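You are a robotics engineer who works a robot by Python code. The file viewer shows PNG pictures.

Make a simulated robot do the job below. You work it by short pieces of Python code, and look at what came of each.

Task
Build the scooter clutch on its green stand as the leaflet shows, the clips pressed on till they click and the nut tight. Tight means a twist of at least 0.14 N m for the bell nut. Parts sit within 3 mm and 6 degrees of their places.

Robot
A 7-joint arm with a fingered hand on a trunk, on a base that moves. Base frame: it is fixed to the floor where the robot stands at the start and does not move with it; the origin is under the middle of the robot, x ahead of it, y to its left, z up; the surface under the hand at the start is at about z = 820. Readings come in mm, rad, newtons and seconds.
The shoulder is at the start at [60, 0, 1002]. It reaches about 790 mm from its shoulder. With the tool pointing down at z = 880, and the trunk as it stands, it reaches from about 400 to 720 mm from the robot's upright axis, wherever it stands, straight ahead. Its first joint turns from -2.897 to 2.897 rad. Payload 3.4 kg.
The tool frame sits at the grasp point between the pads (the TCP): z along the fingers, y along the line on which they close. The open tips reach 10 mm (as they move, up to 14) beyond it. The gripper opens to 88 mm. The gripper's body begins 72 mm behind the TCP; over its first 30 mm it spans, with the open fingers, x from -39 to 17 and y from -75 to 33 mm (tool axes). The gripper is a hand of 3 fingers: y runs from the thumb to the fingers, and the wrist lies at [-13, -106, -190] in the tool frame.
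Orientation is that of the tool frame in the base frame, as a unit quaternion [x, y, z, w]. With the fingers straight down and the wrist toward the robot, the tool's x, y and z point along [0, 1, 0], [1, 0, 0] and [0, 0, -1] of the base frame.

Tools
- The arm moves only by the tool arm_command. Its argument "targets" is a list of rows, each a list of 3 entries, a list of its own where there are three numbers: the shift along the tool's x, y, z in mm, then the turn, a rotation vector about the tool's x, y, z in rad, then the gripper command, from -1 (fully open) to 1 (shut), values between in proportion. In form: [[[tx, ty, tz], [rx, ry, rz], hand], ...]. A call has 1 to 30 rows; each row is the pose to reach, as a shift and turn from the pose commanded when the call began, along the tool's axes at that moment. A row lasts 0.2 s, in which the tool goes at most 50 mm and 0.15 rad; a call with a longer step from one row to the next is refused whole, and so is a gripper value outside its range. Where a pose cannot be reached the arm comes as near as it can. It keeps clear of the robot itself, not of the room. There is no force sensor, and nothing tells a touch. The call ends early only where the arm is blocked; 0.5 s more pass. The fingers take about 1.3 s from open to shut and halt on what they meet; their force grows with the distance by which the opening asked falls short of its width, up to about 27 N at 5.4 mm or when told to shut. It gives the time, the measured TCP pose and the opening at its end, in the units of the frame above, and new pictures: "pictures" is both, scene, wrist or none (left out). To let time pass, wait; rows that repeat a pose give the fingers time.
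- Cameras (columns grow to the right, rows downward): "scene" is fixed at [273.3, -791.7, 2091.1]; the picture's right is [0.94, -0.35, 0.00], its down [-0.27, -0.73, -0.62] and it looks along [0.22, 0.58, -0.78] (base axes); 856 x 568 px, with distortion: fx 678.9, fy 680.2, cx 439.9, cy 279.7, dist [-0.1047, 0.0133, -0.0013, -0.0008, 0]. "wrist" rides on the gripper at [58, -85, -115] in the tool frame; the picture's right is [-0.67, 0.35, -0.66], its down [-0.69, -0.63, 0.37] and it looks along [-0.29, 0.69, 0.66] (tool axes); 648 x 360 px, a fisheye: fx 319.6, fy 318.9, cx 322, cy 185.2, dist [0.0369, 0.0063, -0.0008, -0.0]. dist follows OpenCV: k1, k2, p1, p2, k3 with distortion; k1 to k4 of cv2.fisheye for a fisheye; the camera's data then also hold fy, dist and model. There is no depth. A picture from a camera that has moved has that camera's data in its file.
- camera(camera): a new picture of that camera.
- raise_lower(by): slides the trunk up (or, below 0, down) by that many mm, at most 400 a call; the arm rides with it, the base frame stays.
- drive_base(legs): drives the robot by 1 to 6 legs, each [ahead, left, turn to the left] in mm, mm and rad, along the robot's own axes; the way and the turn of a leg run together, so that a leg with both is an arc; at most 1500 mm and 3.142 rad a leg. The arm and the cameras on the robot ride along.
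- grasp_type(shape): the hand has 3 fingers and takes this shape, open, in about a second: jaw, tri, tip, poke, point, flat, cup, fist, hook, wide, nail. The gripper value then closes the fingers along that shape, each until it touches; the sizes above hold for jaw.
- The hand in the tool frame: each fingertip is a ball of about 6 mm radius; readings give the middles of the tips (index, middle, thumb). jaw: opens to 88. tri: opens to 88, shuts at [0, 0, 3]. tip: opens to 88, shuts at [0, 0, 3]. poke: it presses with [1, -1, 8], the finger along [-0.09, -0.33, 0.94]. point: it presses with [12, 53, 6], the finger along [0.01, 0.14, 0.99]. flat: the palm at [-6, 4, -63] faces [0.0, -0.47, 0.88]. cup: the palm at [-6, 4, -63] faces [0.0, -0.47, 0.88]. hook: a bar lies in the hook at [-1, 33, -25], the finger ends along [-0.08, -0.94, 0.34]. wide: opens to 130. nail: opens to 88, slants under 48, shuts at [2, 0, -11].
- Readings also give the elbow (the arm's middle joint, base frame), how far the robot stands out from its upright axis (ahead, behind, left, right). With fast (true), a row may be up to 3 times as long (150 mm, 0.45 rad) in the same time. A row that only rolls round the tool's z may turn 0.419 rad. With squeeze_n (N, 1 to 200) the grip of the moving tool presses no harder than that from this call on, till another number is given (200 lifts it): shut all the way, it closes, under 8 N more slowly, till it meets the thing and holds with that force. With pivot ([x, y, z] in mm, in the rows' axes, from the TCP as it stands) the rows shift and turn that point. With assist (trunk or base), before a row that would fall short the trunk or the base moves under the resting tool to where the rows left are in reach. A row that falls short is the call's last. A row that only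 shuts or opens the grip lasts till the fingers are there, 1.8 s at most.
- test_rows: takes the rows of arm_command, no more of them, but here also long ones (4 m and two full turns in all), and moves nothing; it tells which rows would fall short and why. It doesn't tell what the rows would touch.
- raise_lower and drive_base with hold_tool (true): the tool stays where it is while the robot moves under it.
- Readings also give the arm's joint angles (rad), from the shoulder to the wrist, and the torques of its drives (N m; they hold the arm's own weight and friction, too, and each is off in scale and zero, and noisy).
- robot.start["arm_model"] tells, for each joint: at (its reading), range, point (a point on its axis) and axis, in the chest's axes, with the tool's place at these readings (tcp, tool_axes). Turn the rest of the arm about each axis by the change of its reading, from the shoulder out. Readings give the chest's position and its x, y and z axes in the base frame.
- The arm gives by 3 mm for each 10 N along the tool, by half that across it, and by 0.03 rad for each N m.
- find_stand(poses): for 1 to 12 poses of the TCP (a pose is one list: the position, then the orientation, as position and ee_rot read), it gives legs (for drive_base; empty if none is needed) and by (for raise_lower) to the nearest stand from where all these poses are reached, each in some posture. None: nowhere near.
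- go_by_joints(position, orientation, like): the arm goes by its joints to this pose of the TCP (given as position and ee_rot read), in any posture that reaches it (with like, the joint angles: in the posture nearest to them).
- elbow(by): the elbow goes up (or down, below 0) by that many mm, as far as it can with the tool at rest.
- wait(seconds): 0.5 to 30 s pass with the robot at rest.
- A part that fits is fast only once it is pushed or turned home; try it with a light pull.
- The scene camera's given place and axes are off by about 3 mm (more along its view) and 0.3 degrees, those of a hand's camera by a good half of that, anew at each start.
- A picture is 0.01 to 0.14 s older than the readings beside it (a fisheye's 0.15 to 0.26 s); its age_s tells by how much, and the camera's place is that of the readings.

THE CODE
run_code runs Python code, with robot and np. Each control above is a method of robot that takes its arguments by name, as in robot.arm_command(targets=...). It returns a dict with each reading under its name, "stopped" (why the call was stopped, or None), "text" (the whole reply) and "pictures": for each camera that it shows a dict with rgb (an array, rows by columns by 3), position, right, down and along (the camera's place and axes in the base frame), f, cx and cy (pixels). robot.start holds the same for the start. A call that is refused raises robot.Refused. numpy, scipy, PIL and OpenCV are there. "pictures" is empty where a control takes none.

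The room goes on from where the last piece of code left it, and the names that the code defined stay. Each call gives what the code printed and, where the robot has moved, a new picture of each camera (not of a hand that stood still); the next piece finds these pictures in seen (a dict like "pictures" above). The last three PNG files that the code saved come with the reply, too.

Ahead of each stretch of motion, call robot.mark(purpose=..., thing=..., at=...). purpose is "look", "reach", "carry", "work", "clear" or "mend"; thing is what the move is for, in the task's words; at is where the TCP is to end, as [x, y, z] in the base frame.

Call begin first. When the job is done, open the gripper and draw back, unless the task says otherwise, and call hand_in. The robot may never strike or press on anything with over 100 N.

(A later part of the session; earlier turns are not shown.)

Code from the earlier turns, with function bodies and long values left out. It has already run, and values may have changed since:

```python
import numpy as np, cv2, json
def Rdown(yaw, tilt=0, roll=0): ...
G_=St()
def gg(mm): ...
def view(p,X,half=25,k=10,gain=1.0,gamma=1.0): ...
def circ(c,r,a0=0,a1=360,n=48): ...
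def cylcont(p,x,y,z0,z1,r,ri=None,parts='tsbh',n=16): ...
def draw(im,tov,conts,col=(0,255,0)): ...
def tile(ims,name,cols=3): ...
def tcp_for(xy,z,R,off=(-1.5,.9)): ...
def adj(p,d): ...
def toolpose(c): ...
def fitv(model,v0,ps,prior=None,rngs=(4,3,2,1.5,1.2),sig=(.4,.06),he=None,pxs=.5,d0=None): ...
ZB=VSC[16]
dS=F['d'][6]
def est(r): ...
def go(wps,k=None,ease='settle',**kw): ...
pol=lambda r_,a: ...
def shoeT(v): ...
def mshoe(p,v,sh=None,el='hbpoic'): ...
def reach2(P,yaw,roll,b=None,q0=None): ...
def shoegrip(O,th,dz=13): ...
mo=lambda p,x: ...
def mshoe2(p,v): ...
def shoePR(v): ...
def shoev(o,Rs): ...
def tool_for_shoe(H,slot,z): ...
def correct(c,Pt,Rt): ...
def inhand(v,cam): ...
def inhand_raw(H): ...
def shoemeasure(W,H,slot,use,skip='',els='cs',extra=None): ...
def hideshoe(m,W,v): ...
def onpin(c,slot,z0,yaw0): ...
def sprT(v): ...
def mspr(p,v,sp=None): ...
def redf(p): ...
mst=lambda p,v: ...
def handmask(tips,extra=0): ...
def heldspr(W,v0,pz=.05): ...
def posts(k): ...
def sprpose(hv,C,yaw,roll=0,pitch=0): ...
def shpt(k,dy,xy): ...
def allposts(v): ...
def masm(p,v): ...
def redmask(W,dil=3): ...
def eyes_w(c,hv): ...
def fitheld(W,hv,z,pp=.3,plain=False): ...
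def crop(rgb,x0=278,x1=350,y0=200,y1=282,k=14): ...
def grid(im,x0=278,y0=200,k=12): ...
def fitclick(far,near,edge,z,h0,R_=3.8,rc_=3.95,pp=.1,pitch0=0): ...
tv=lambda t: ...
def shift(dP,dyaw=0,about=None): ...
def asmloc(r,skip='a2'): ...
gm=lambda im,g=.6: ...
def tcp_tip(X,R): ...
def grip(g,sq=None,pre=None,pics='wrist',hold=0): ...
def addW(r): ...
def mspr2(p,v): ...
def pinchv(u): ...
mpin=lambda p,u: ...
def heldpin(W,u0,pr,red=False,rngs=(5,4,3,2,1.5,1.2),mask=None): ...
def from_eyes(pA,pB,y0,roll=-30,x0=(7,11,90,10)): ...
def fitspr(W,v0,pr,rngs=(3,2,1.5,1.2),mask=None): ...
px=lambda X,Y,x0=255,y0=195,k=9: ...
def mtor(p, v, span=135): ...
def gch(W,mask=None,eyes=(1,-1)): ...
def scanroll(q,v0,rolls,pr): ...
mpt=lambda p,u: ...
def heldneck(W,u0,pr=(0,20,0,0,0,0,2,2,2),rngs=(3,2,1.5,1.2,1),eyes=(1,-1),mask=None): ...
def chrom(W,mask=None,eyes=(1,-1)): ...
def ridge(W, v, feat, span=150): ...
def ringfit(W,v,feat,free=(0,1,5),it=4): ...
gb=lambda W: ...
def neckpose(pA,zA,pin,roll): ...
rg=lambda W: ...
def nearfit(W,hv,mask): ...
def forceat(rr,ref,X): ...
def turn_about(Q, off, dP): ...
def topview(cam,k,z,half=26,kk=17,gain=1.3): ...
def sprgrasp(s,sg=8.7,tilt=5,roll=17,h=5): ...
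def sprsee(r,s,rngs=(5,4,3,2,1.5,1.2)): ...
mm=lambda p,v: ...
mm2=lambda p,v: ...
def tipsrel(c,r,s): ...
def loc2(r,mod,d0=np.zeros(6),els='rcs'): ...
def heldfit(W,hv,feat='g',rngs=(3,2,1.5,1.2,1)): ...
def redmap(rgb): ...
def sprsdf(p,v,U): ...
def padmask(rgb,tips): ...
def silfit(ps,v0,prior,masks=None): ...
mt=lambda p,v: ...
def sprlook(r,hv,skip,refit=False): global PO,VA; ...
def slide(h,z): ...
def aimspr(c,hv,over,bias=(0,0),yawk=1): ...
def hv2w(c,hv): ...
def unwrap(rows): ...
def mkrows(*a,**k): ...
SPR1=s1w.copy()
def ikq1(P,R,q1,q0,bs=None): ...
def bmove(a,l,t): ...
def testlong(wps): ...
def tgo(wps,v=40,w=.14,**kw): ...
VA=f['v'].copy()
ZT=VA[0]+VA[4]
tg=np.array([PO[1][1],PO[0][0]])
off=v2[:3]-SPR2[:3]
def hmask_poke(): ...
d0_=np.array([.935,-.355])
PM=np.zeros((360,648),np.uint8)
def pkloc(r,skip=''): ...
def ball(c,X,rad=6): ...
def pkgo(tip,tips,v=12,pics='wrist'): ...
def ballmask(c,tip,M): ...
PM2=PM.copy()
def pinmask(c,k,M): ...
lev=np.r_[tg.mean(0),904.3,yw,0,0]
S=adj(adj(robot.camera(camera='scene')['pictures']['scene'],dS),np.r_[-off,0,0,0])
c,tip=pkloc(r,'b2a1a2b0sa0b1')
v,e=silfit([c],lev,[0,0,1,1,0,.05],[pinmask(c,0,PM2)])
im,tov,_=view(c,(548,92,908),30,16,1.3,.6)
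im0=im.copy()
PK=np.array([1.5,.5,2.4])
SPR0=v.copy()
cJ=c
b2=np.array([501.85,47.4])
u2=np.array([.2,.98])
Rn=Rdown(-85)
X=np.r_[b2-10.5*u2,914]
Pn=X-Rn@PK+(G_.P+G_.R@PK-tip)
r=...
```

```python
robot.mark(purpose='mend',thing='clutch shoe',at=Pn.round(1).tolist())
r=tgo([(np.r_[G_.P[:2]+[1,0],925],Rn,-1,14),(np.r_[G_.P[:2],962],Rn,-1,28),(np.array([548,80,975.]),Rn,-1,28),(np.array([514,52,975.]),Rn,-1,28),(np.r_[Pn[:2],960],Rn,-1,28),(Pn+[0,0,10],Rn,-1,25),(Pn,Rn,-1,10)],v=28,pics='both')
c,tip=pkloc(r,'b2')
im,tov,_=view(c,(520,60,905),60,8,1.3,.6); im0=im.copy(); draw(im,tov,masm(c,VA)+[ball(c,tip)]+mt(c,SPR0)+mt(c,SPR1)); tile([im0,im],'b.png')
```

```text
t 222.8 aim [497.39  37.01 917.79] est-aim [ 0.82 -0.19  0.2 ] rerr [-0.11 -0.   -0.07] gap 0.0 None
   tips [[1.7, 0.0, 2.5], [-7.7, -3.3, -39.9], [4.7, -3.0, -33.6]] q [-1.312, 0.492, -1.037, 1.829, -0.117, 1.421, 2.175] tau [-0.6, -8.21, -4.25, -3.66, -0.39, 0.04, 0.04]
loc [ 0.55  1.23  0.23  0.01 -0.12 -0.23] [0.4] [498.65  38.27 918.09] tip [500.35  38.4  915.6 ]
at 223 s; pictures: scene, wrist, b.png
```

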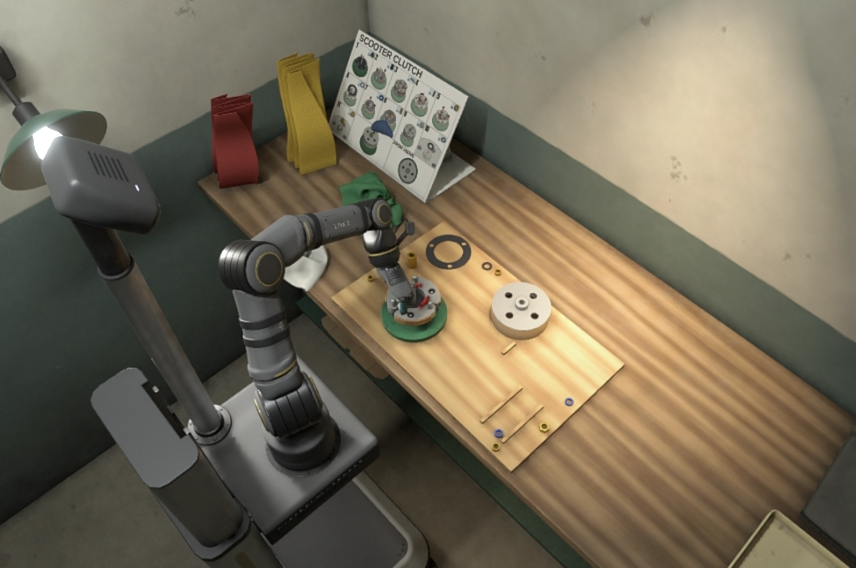

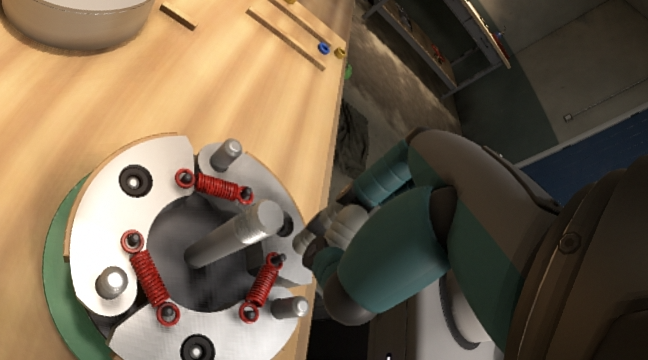

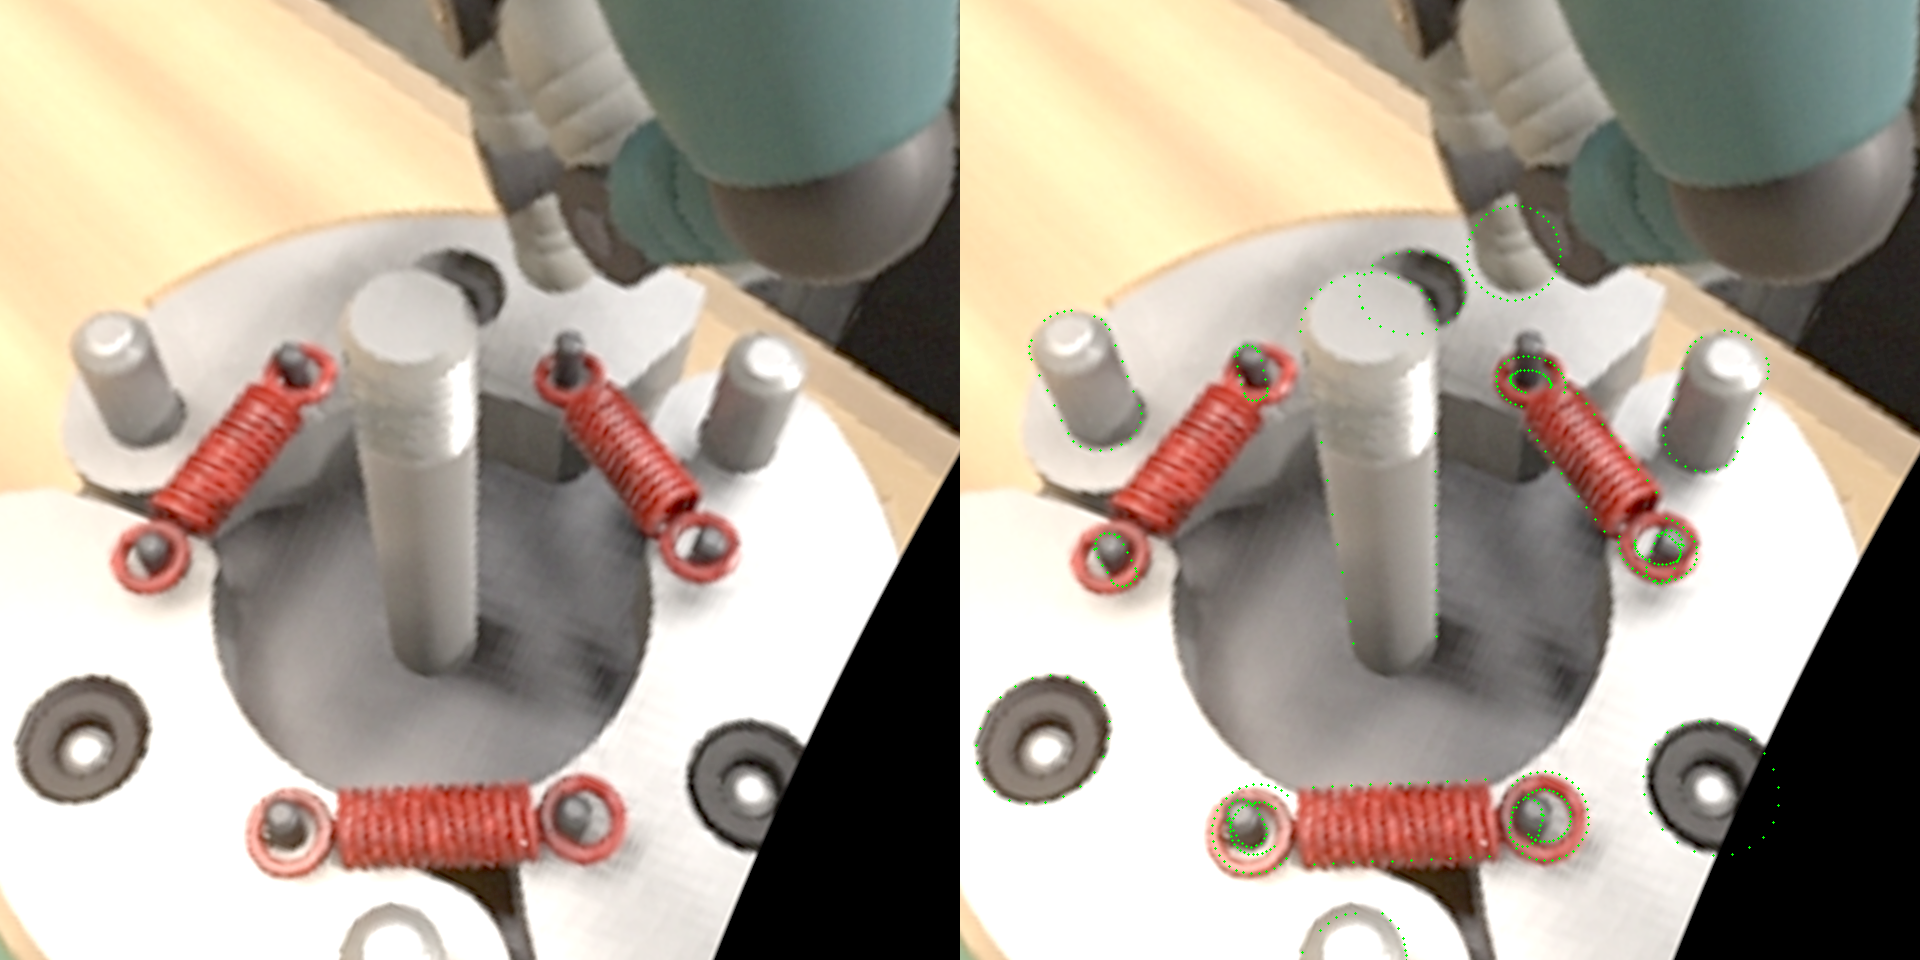

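```python
cK=c
v,e=silfit([cK,cJ],SPR0,[0,0,0,0,0,.05],[PM,pinmask(cJ,0,PM2)]); print(v,e); SPR0=v
robot.mark(purpose='mend',thing='clutch shoe',at=(G_.P+np.r_[b2-5*u2,908]-tip).round(1).tolist())
r=tgo([(G_.P+np.r_[b2-9.3*u2,909]-tip,G_.R,-1,4),(G_.P+np.r_[b2-8.5*u2,908]-tip,G_.R,-1,2),(G_.P+np.r_[b2-5*u2,908]-tip,G_.R,-1,1.5)],v=4,pics='wrist')
c,tip=pkloc(r,'b2h2a2')
W=r['W']; W['skip']=''; W['mask']=ballmask(c,tip,W['mask'])
f=fitv(masm,VA,[W],prior=[50,.3,.3,.3,50,50,50,50,50,50,50,50,50,50,50,50],sig=(2.5,.3),rngs=(4,3,2,1.5,1.2)); print(f['v'][:4],allposts(f['v']))
im,tov,_=view(c,(505,60,905),35,13,1.3,.6); im0=im.copy(); draw(im,tov,masm(c,VA)+[ball(c,tip)]+mt(c,SPR1)); tile([im0,im],'b.png')
```

```text
[541.14  97.59 905.22 -20.58  -0.02  -6.74   1.01   4.21] 0.18520263548075258
t 224.4 aim [498.47  40.97 910.33] est-aim [-0.6   0.59  0.76] rerr [-0.03 -0.   -0.02] gap 0.0 None
   tips [[2.8, 1.0, 2.8], [-7.7, -3.3, -39.9], [4.7, -3.0, -33.6]] q [-1.299, 0.517, -1.018, 1.824, -0.098, 1.408, 2.178] tau [-0.66, -8.47, -4.06, -4.1, -0.25, 0.05, 0.01]
loc [ 1.   -0.08 -1.26 -0.11 -0.17 -0.19] [0.36] [498.91  41.44 909.85] tip [501.79  40.66 907.07]
[899.9   -0.65   0.21   1.96] [[array([555.92,  90.5 ]), array([560.48,  54.16])], [array([498.83,  80.37]), array([527.69, 102.92])], [array([536.2 ,  34.42]), array([501.84,  47.09])]]
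at 224 s; pictures: scene, wrist, b.png
```

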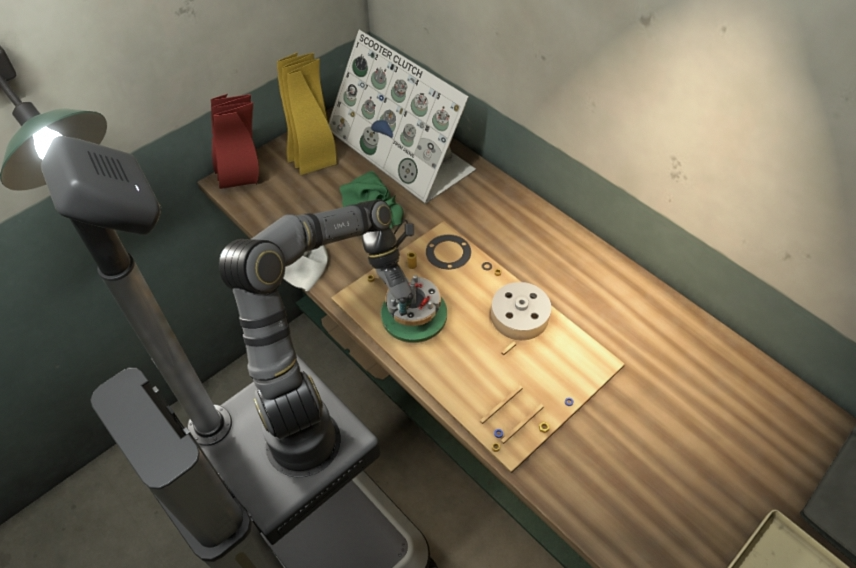

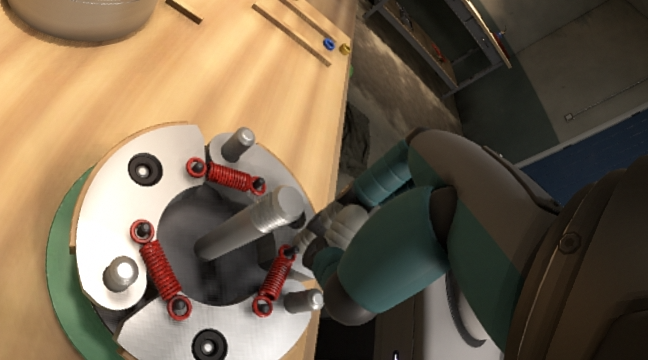

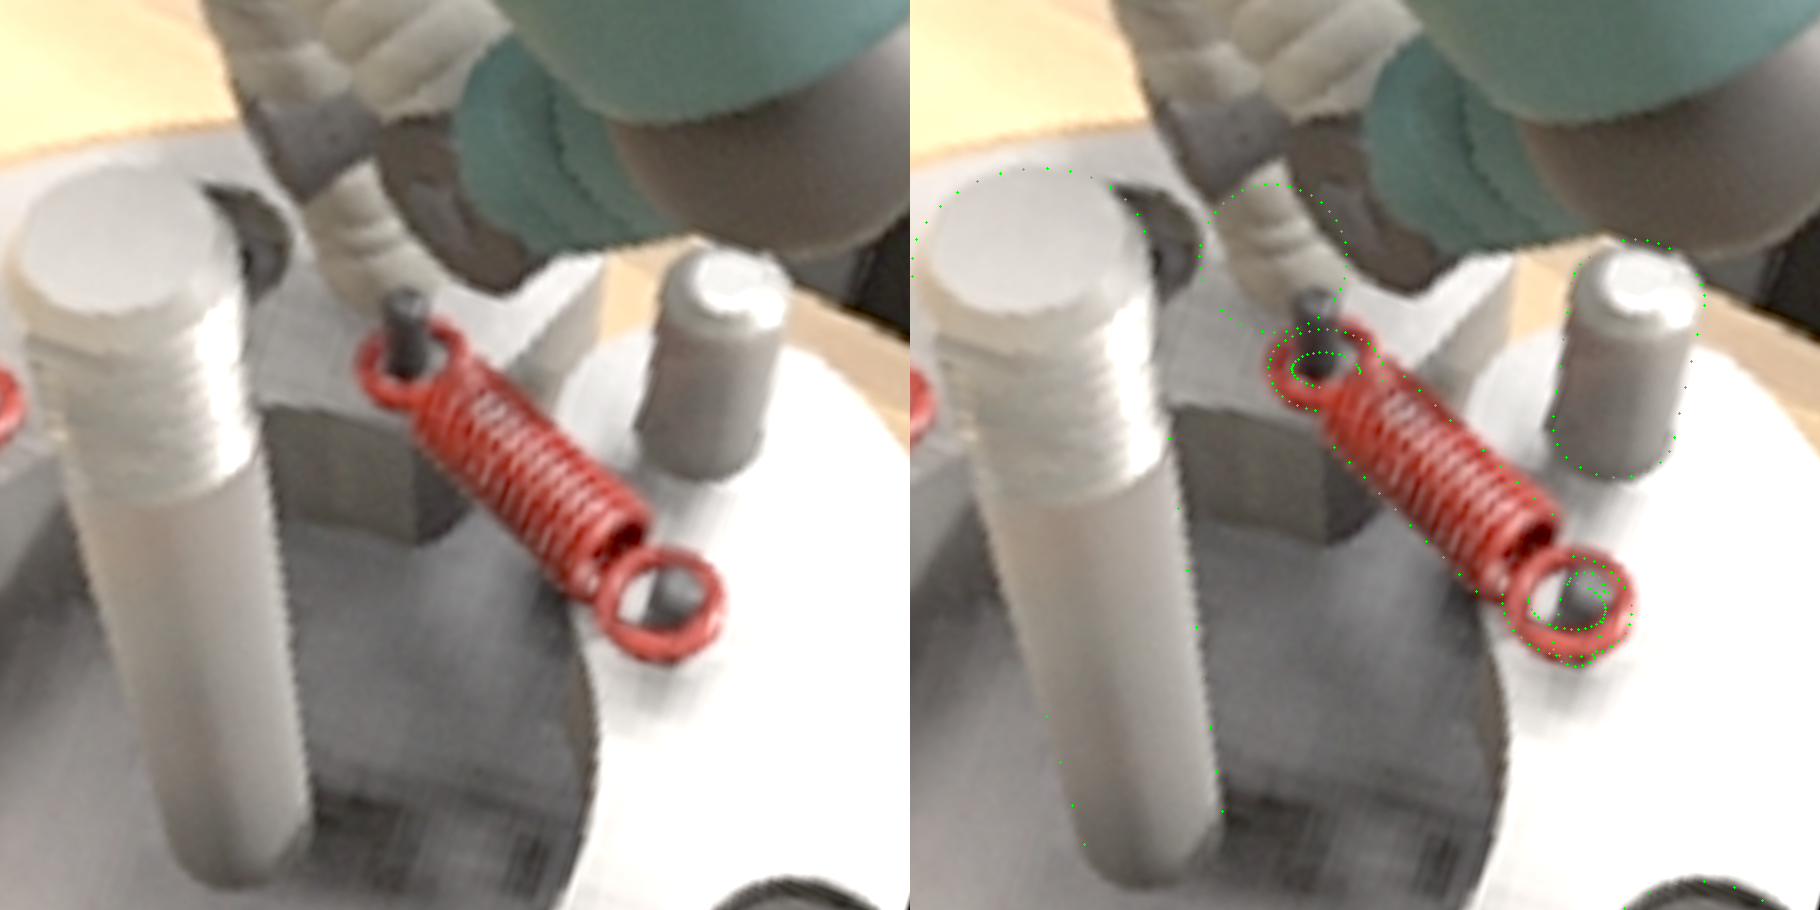

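```python
Pn=G_.P+np.r_[2.3*u2,0.2]
robot.mark(purpose='mend',thing='clutch shoe',at=Pn.round(1).tolist())
r=tgo([(Pn,G_.R,-1)],v=1.2,pics='wrist')
c,tip=pkloc(r,'b2h2a2')
W=r['W']; W['skip']=''
f=fitv(masm,VA,[W],prior=[50,.3,.3,.3,50,50,50,50,50,50,50,50,50,50,50,50],sig=(2.5,.3),rngs=(5,4,3,2,1.5,1.2)); print(f['v'][:4],allposts(f['v']))
im,tov,_=view(c,(505,60,905),35,13,1.3,.6); im0=im.copy(); draw(im,tov,masm(dict(c,skip=''),VA)+[ball(c,tip)]+mt(c,SPR1)); tile([im0,im],'b.png')
```

```text
t 225.7 aim [498.69  43.47 910.83] est-aim [-0.82 -0.55  0.15] rerr [-0.02 -0.   -0.01] gap 0.0 None
   tips [[2.8, 1.0, 2.8], [-7.7, -3.3, -39.9], [4.7, -3.0, -33.6]] q [-1.297, 0.524, -1.014, 1.819, -0.094, 1.41, 2.178] tau [-0.4, -8.24, -4.08, -4.12, -0.28, 0.05, 0.0]
loc [ 0.64  0.33 -1.46 -0.07 -0.1  -0.14] [0.34] [498.47  43.23 909.55] tip [501.35  42.46 906.76]
[899.9   -0.66   0.26  -0.29] [[array([555.92,  90.5 ]), array([560.47,  54.16])], [array([498.82,  80.38]), array([527.65, 102.96])], [array([536.37,  35.21]), array([502.53,  49.22])]]
at 226 s; pictures: scene, wrist, b.png
```

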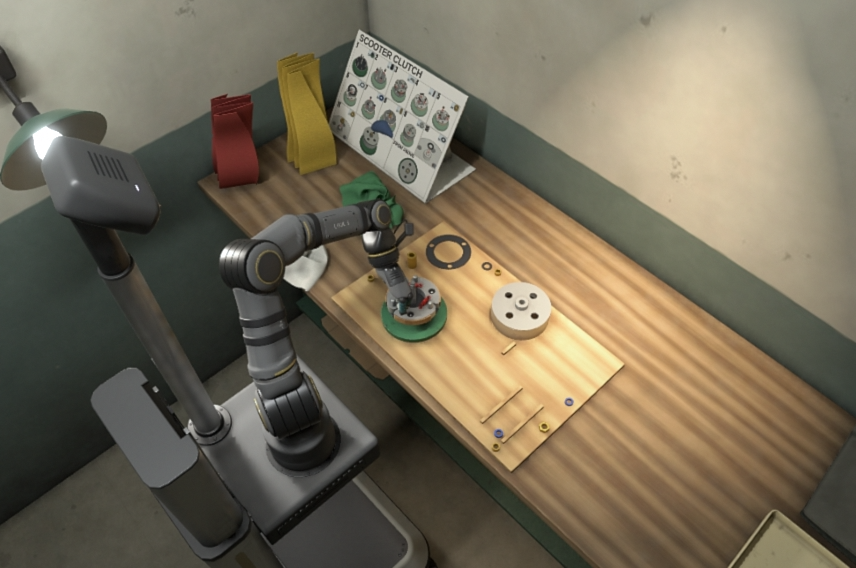

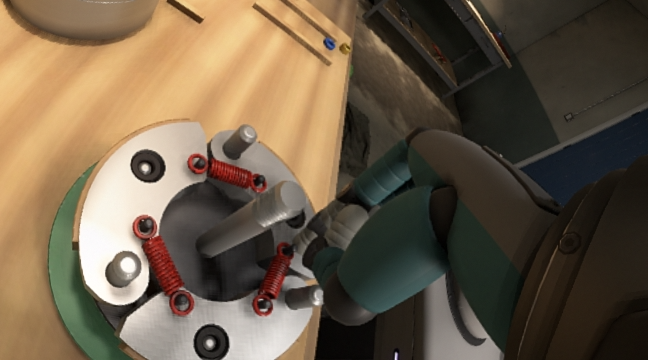

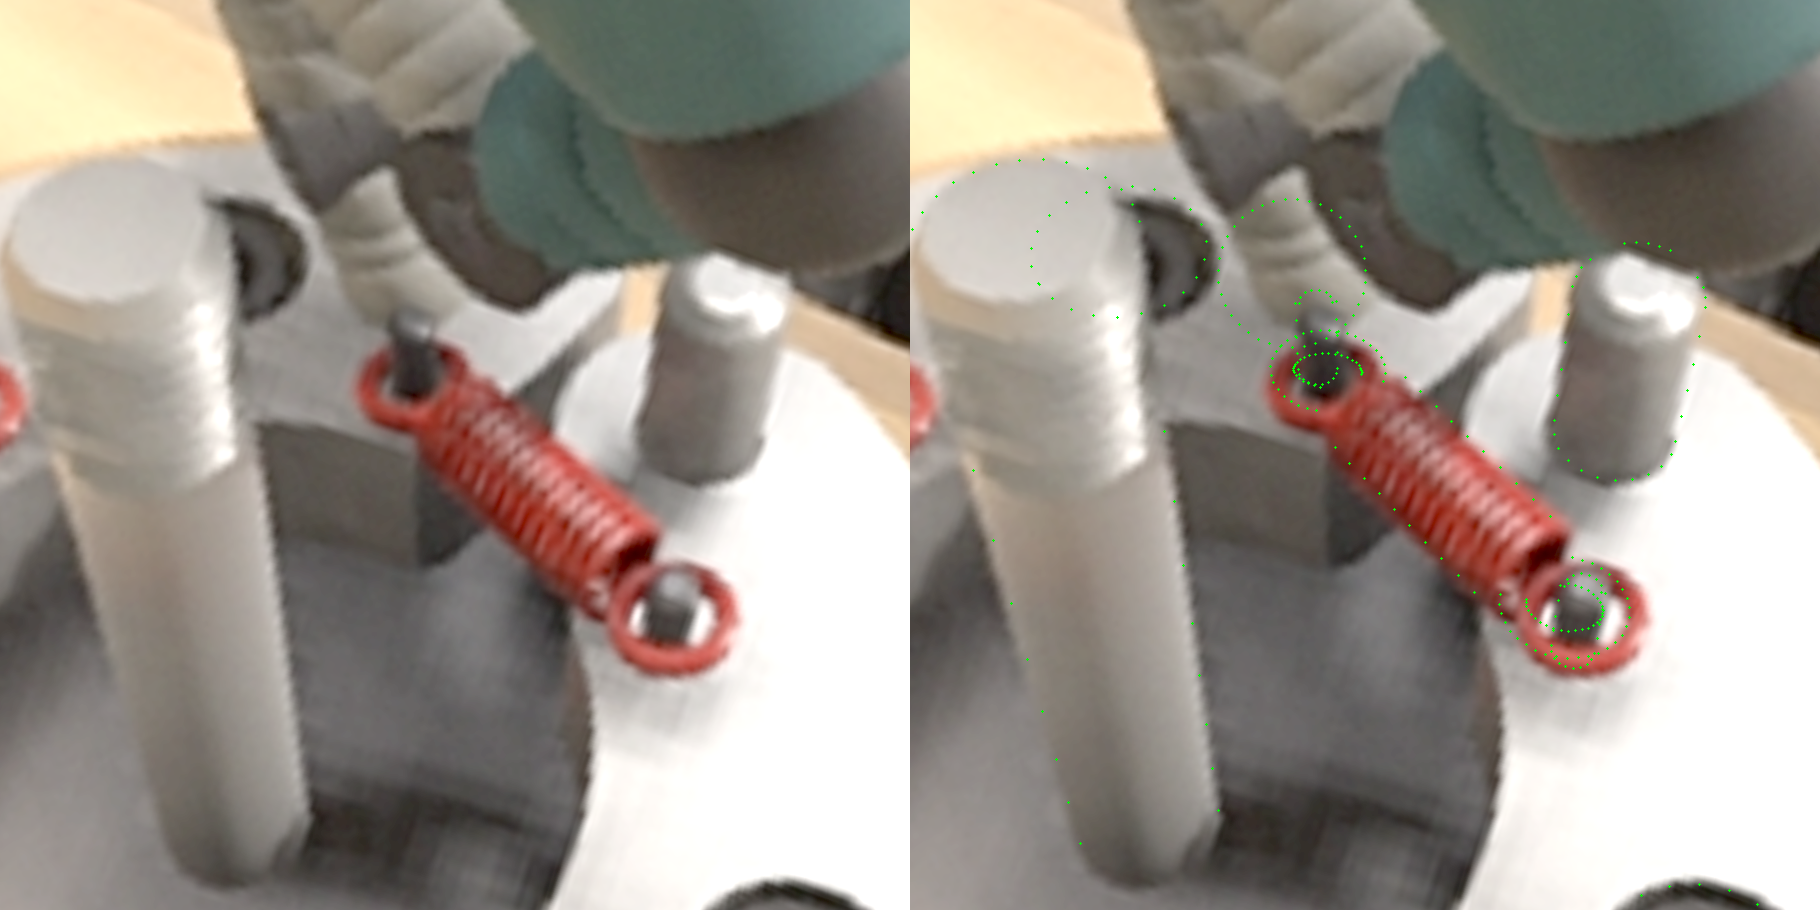

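```python
VA=f['v'].copy(); PO=allposts(VA); cL=c
v,e=silfit([c],SPR1,[0,0,3,0,0,.05],[PM]); print(v,e); T,_=sprT(v); print(T([[-15.57,0,0],[15.57,0,0],[19.3,0,0]])); SPR1=v
a1=PO[1][0]; d1=a1-PO[2][1]; d1/=np.linalg.norm(d1)
dOff=G_.P-toolpose(c)[0]; print(dOff)
Rn=Rdown(-100); X=np.r_[a1+9*d1,916]; Pn=X-Rn@PK+dOff
robot.mark(purpose='mend',thing='second red spring',at=Pn.round(1).tolist())
r=tgo([(G_.P+np.r_[-2*u2,4],G_.R,-1,4),(G_.P+np.r_[-1*u2,15],G_.R,-1,10),(np.r_[Pn[:2]-6*d1,926],Rn,-1,18),(Pn,Rn,-1,8)],v=18,pics='both')
c,tip=pkloc(r,'a1')
v,e=silfit([c,cL],SPR1,[0,0,0,0,0,.05],[PM,PM]); print(v,e); T,_=sprT(v); print(T([[-15.57,0,0],[15.57,0,0],[19.3,0,0]]))
im,tov,_=view(c,(500,70,905),35,13,1.3,.6); im0=im.copy(); draw(im,tov,masm(c,VA)+[ball(c,tip)]+mt(c,v)); tile([im0,im],'b.png')
print('tip along/in',(tip[:2]-a1)@d1,(tip[:2]-a1)@[d1[1],-d1[0]])
```

```text
[501.03  65.28 903.56  97.32  -6.1   10.47   1.04   4.47] 0.20613793054347276
[[503.    49.93 901.91]
 [499.05  80.64 905.22]
 [498.58  84.32 905.61]]
[-0.11  0.02  1.34]
t 227.8 aim [496.25  90.09 919.74] est-aim [-0.82 -0.22  1.09] rerr [0.02 0.23 0.24] gap 0.0 None
   tips [[2.8, 1.0, 2.8], [-7.7, -3.3, -39.9], [4.9, -1.9, -35.3]] q [-1.161, 0.707, -0.951, 1.518, 0.112, 1.665, 2.32] tau [-0.39, -11.23, -5.14, -3.5, -0.33, 0.09, -0.06]
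loc [ 1.34  1.44 -0.84 -0.04 -0.19 -0.08] [0.26] [497.04  91.33 919.8 ] tip [499.63  89.87 917.  ]
[501.73  66.36 905.29  96.75  -8.19   6.24   1.     4.41] 0.21868768512522166
[[503.54  51.05 903.08]
 [499.92  81.66 907.51]
 [499.48  85.33 908.04]]
tip along/in 9.321319957229669 1.9255180888700418
at 228 s; pictures: scene, wrist, b.png
```

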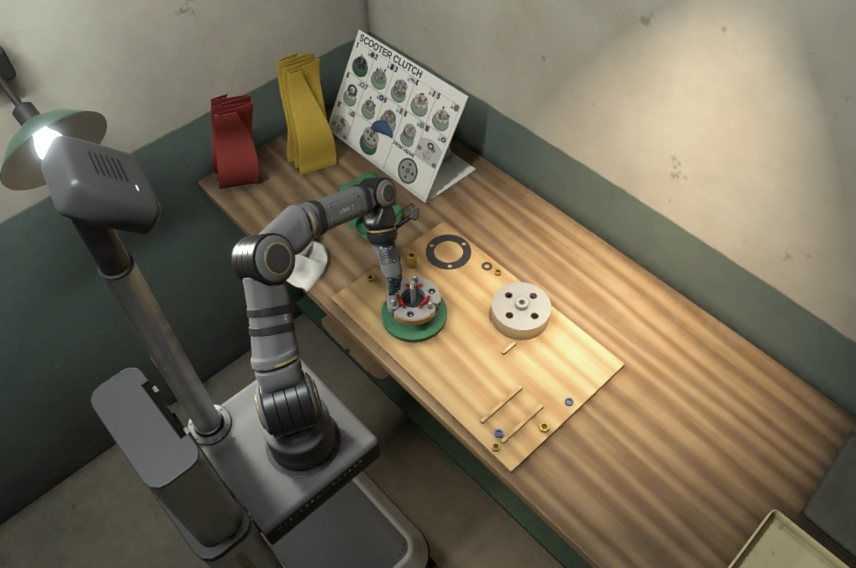

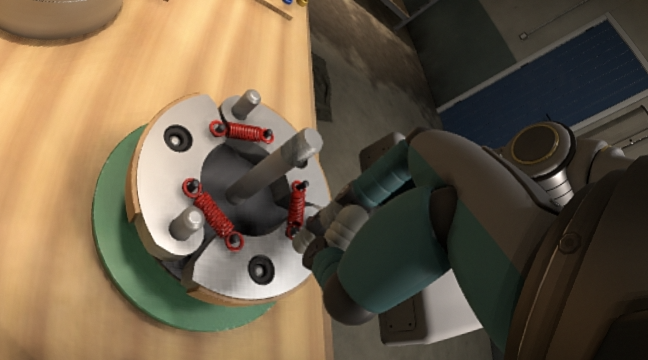

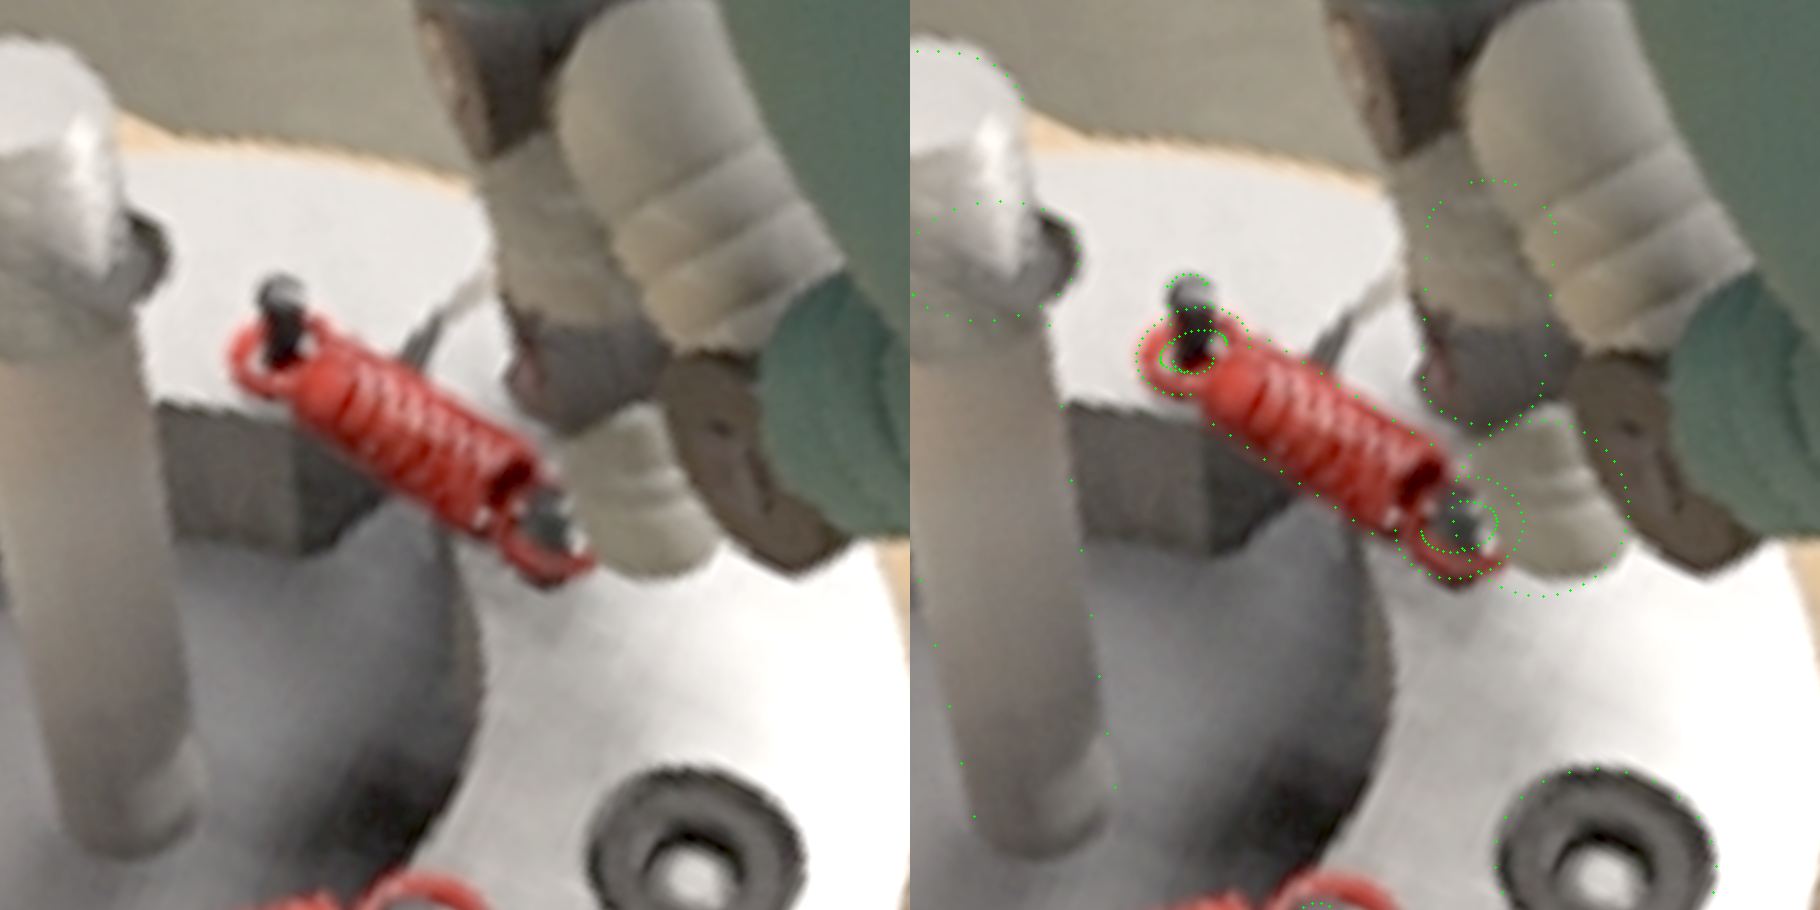

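```python
PK=np.array([1.9,.6,2.3]); n1=np.array([d1[1],-d1[0]])
def tipof(c): Pe,Re=toolpose(c); return Pe+Re@PK
tip=tipof(c); cM=c
T1=np.r_[a1+8.6*d1+.4*n1,912.5]; T2=np.r_[a1+7.3*d1+.4*n1,909.8]
robot.mark(purpose='mend',thing='second red spring',at=(G_.P+T2-tip).round(1).tolist())
r=tgo([(G_.P+T1-tip,G_.R,-1,3),(G_.P+T2-tip,G_.R,-1,1.5)],v=3,pics='wrist')
c,_=pkloc(r,'a1b2'); tip=tipof(c)
v,e=silfit([c],SPR1,[0,0,3,0,0,.05],[ballmask(c,tip,PM)]); print(v,e); T,_=sprT(v); print(T([[-15.57,0,0],[15.57,0,0],[19.3,0,0]]))
lev1=np.r_[(a1+PO[2][1])/2,904.3,np.degrees(np.arctan2(d1[1],d1[0])),0,0]
im,tov,_=view(c,(500,70,905),28,16,1.3,.6); im0=im.copy(); draw(im,tov,[ball(c,tip)]+mt(c,lev1)); tile([im0,im],'b.png')
print('tip along/in',(tip[:2]-a1)@d1,(tip[:2]-a1)@n1,tip[2])
```

```text
t 229.5 aim [495.46  87.26 912.48] est-aim [ 0.82  1.25 -1.5 ] rerr [0.01 0.14 0.15] gap 0.0 None
   tips [[1.9, -1.6, 2.1], [-7.7, -3.3, -39.9], [4.9, -1.9, -35.3]] q [-1.161, 0.712, -0.948, 1.541, 0.117, 1.641, 2.321] tau [-0.3, -10.66, -5.06, -3.51, -0.31, 0.19, 0.0]
loc [ 0.4   0.07 -0.07 -0.05 -0.22 -0.1 ] [0.31] [496.99  88.62 910.69] tip [499.13  89.87 908.59]
[499.91  64.59 903.57  99.26   0.09  -2.85   1.2    4.32] 0.18527333740420915
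[[502.41  49.22 903.6 ]
 [497.4   79.96 903.55]
 [496.8   83.64 903.54]]
tip along/in 7.271965289886059 0.8039943480627638 908.3942728370465
at 230 s; pictures: scene, wrist, b.png
```

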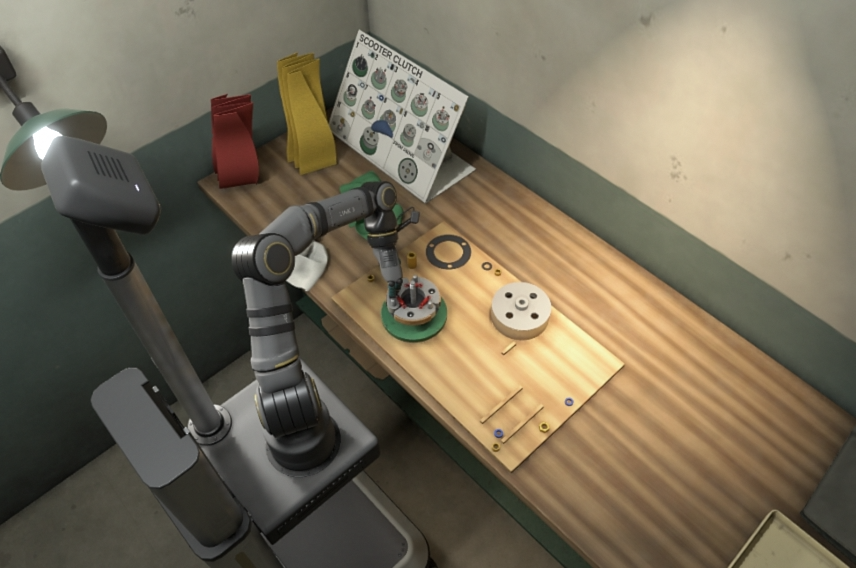

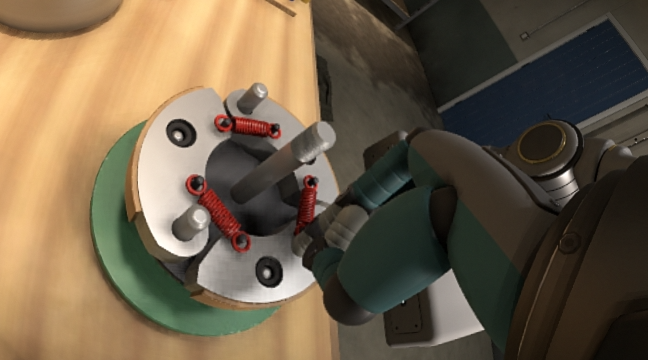

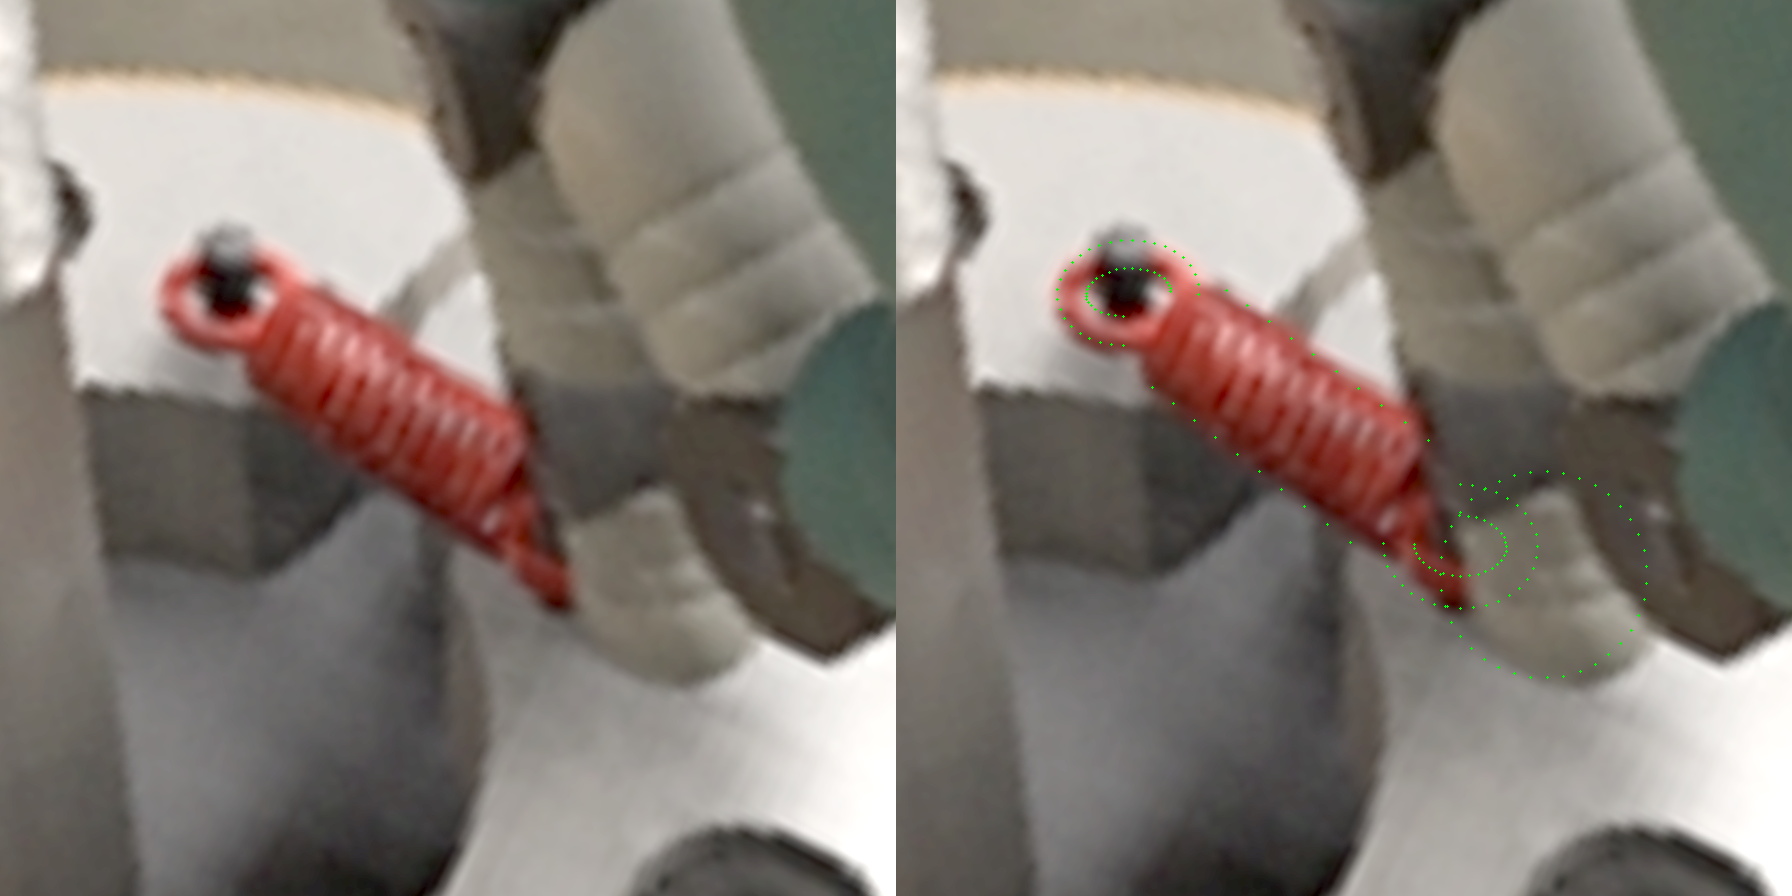

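```python
Pn=G_.P+np.r_[10*d1,26]
robot.mark(purpose='clear',thing='second red spring',at=Pn.round(1).tolist())
r=tgo([(G_.P+np.r_[.3*d1,5],G_.R,-1,2.5),(Pn,G_.R,-1,12)],v=12,pics='wrist')
c,_=pkloc(r,''); cN=c
W=r['W']
f=fitv(masm,VA,[W],prior=[50,.3,.3,.3,50,50,50,50,50,50,50,50,50,50,50,50],sig=(2.5,.3),rngs=(4,3,2,1.5,1.2)); print(f['v'][:4],allposts(f['v'])); VA=f['v']; PO=allposts(VA)
ims=[]; 
for k in range(3):
    a,b=PO[k][0],PO[(k+1)%3][1]; dd=a-b; lv=np.r_[(a+b)/2,904.3,np.degrees(np.arctan2(dd[1],dd[0])),0,0]
    v,e=silfit([c],lv,[0,0,3,0,0,.05],[PM]); print(k,np.linalg.norm(dd),(v[:6]-lv).round(1),e)
    im,tov,_=view(c,lv[:3],24,13,1.3,.6); ims.append(draw(im,tov,mt(c,lv)))
tile(ims,'b.png')
```

```text
t 231.2 aim [494.61  97.69 937.88] est-aim [ 0.22 -0.03  0.15] rerr [0.01 0.08 0.09] gap 0.0 None
   tips [[1.3, 0.0, 2.2], [-7.7, -3.3, -39.9], [4.9, -1.9, -35.3]] q [-1.155, 0.698, -0.955, 1.461, 0.103, 1.726, 2.318] tau [-0.65, -11.41, -5.45, -3.51, -0.39, 0.15, -0.08]
loc [ 1.66  0.24  0.07  0.14 -0.19 -0.1 ] [0.26] [496.74  98.31 937.69] tip [498.01  98.09 935.48]
[899.9   -0.54   0.32   0.65] [[array([555.96,  90.51]), array([560.59,  54.18])], [array([498.8,  80.4]), array([527.62, 103.  ])], [array([536.3 ,  34.88]), array([502.23,  48.33])]]
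0 30.971000012763632 [-0.8  0.8  0.5  3.2 -0.3 -1.3] 0.19382226281416715
1 32.24393219977217 [-0.1 -0.8  0.   4.   0.5 -0.1] 0.182804762537711
2 31.02464677824182 [-0.2  0.2 -0.  -3.2  0.  -3. ] 0.19503083355588843
at 231 s; pictures: scene, wrist, b.png
```

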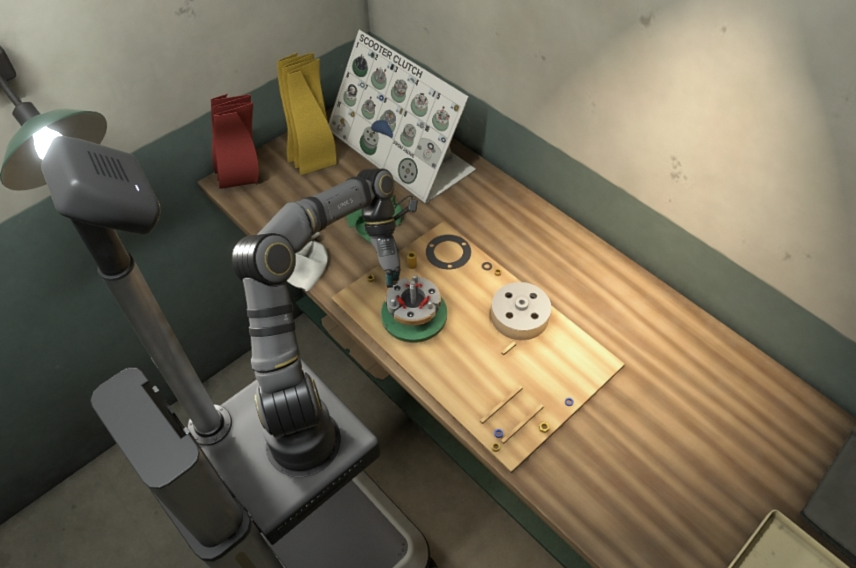

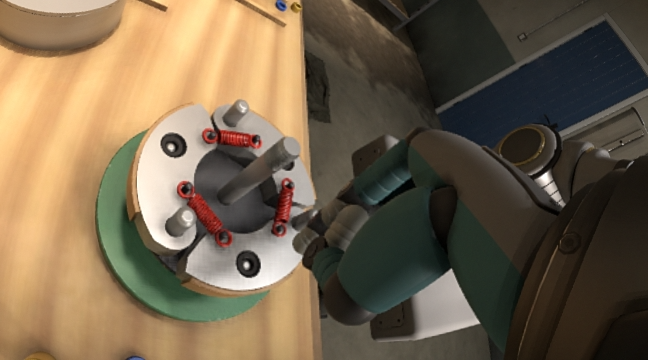

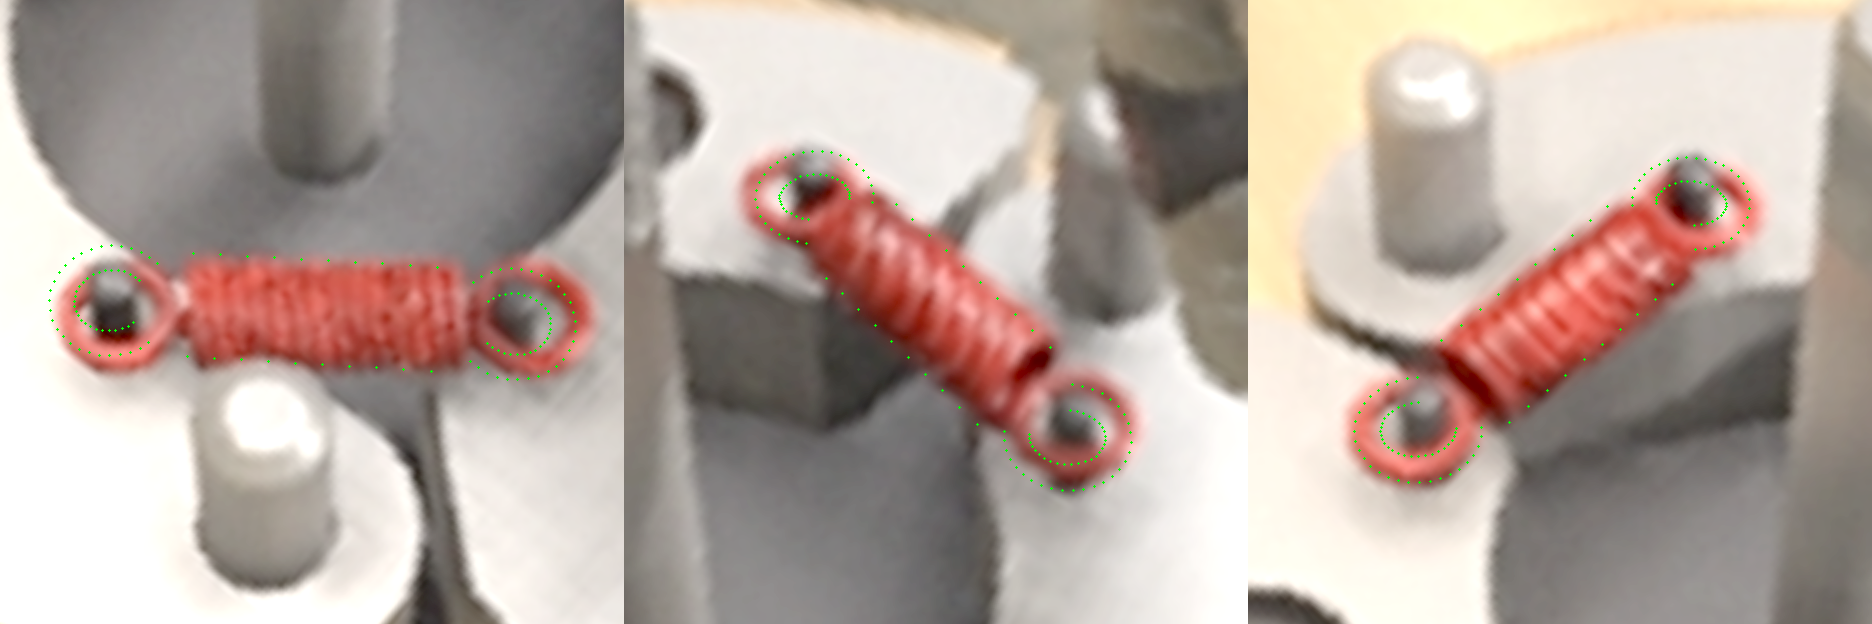

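```python
S1=np.array([468.8,202.5]); Rn=Rdown(-80)
Pn=tcp_for(S1,ZB+26,Rn,off=(-1,.6))
robot.mark(purpose='reach',thing='first brass spacer',at=tcp_for(S1,ZB+9.8,Rn,off=(-1,.6)).round(1).tolist())
r=tgo([(np.array([482,150,938.]),Rdown(-92),-1),(np.r_[Pn[:2],905],Rn,-1)],v=40,pics='wrist')
rr=robot.grasp_type(shape='jaw'); G_.last=rr; G_.g=-1
r=tgo([(Pn,Rn,gg(34))],v=10,pics='both')
W=r['W']; print(r['fingertips'])
mspc=lambda p,v: cylcont(p,v[0],v[1],v[2],v[2]+v[3],v[4],v[5],parts='tsbh')
im,tov,_=view(W,(*S1,ZB+5),30,15,1.3,.7); draw(im,tov,mspc(W,[*S1,ZB,9,8,5.35])); tile([im],'b.png')
```

```text
t 232.7 aim [469.68 203.26 905.  ] est-aim [ 1.45  1.51 -1.88] rerr [ 0.26 -0.32  0.1 ] gap 0.0 None
   tips [[1.3, 0.0, 2.2], [-7.7, -3.3, -39.9], [4.9, -1.9, -35.3]] q [-1.168, 0.902, -0.801, 1.155, 0.113, 1.717, 2.246] tau [-0.7, -14.07, -5.26, -3.52, -0.36, 0.06, -0.05]
t 235.9 aim [469.68 203.26 859.28] est-aim [-1.69 -0.07  1.5 ] rerr [-0.26  0.32 -0.02] gap 33.9 None
   tips [[5.5, 22.4, 2.5], [-9.2, 23.2, 3.5], [0.3, -24.4, 2.7]] q [-1.166, 0.955, -0.77, 1.208, 0.143, 1.632, 2.271] tau [-0.36, -13.94, -5.12, -3.58, -0.34, 0.13, 0.0]
[[5.5, 22.4, 2.5], [-9.2, 23.2, 3.5], [0.3, -24.4, 2.7]]
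at 236 s; pictures: scene, wrist, b.png
```

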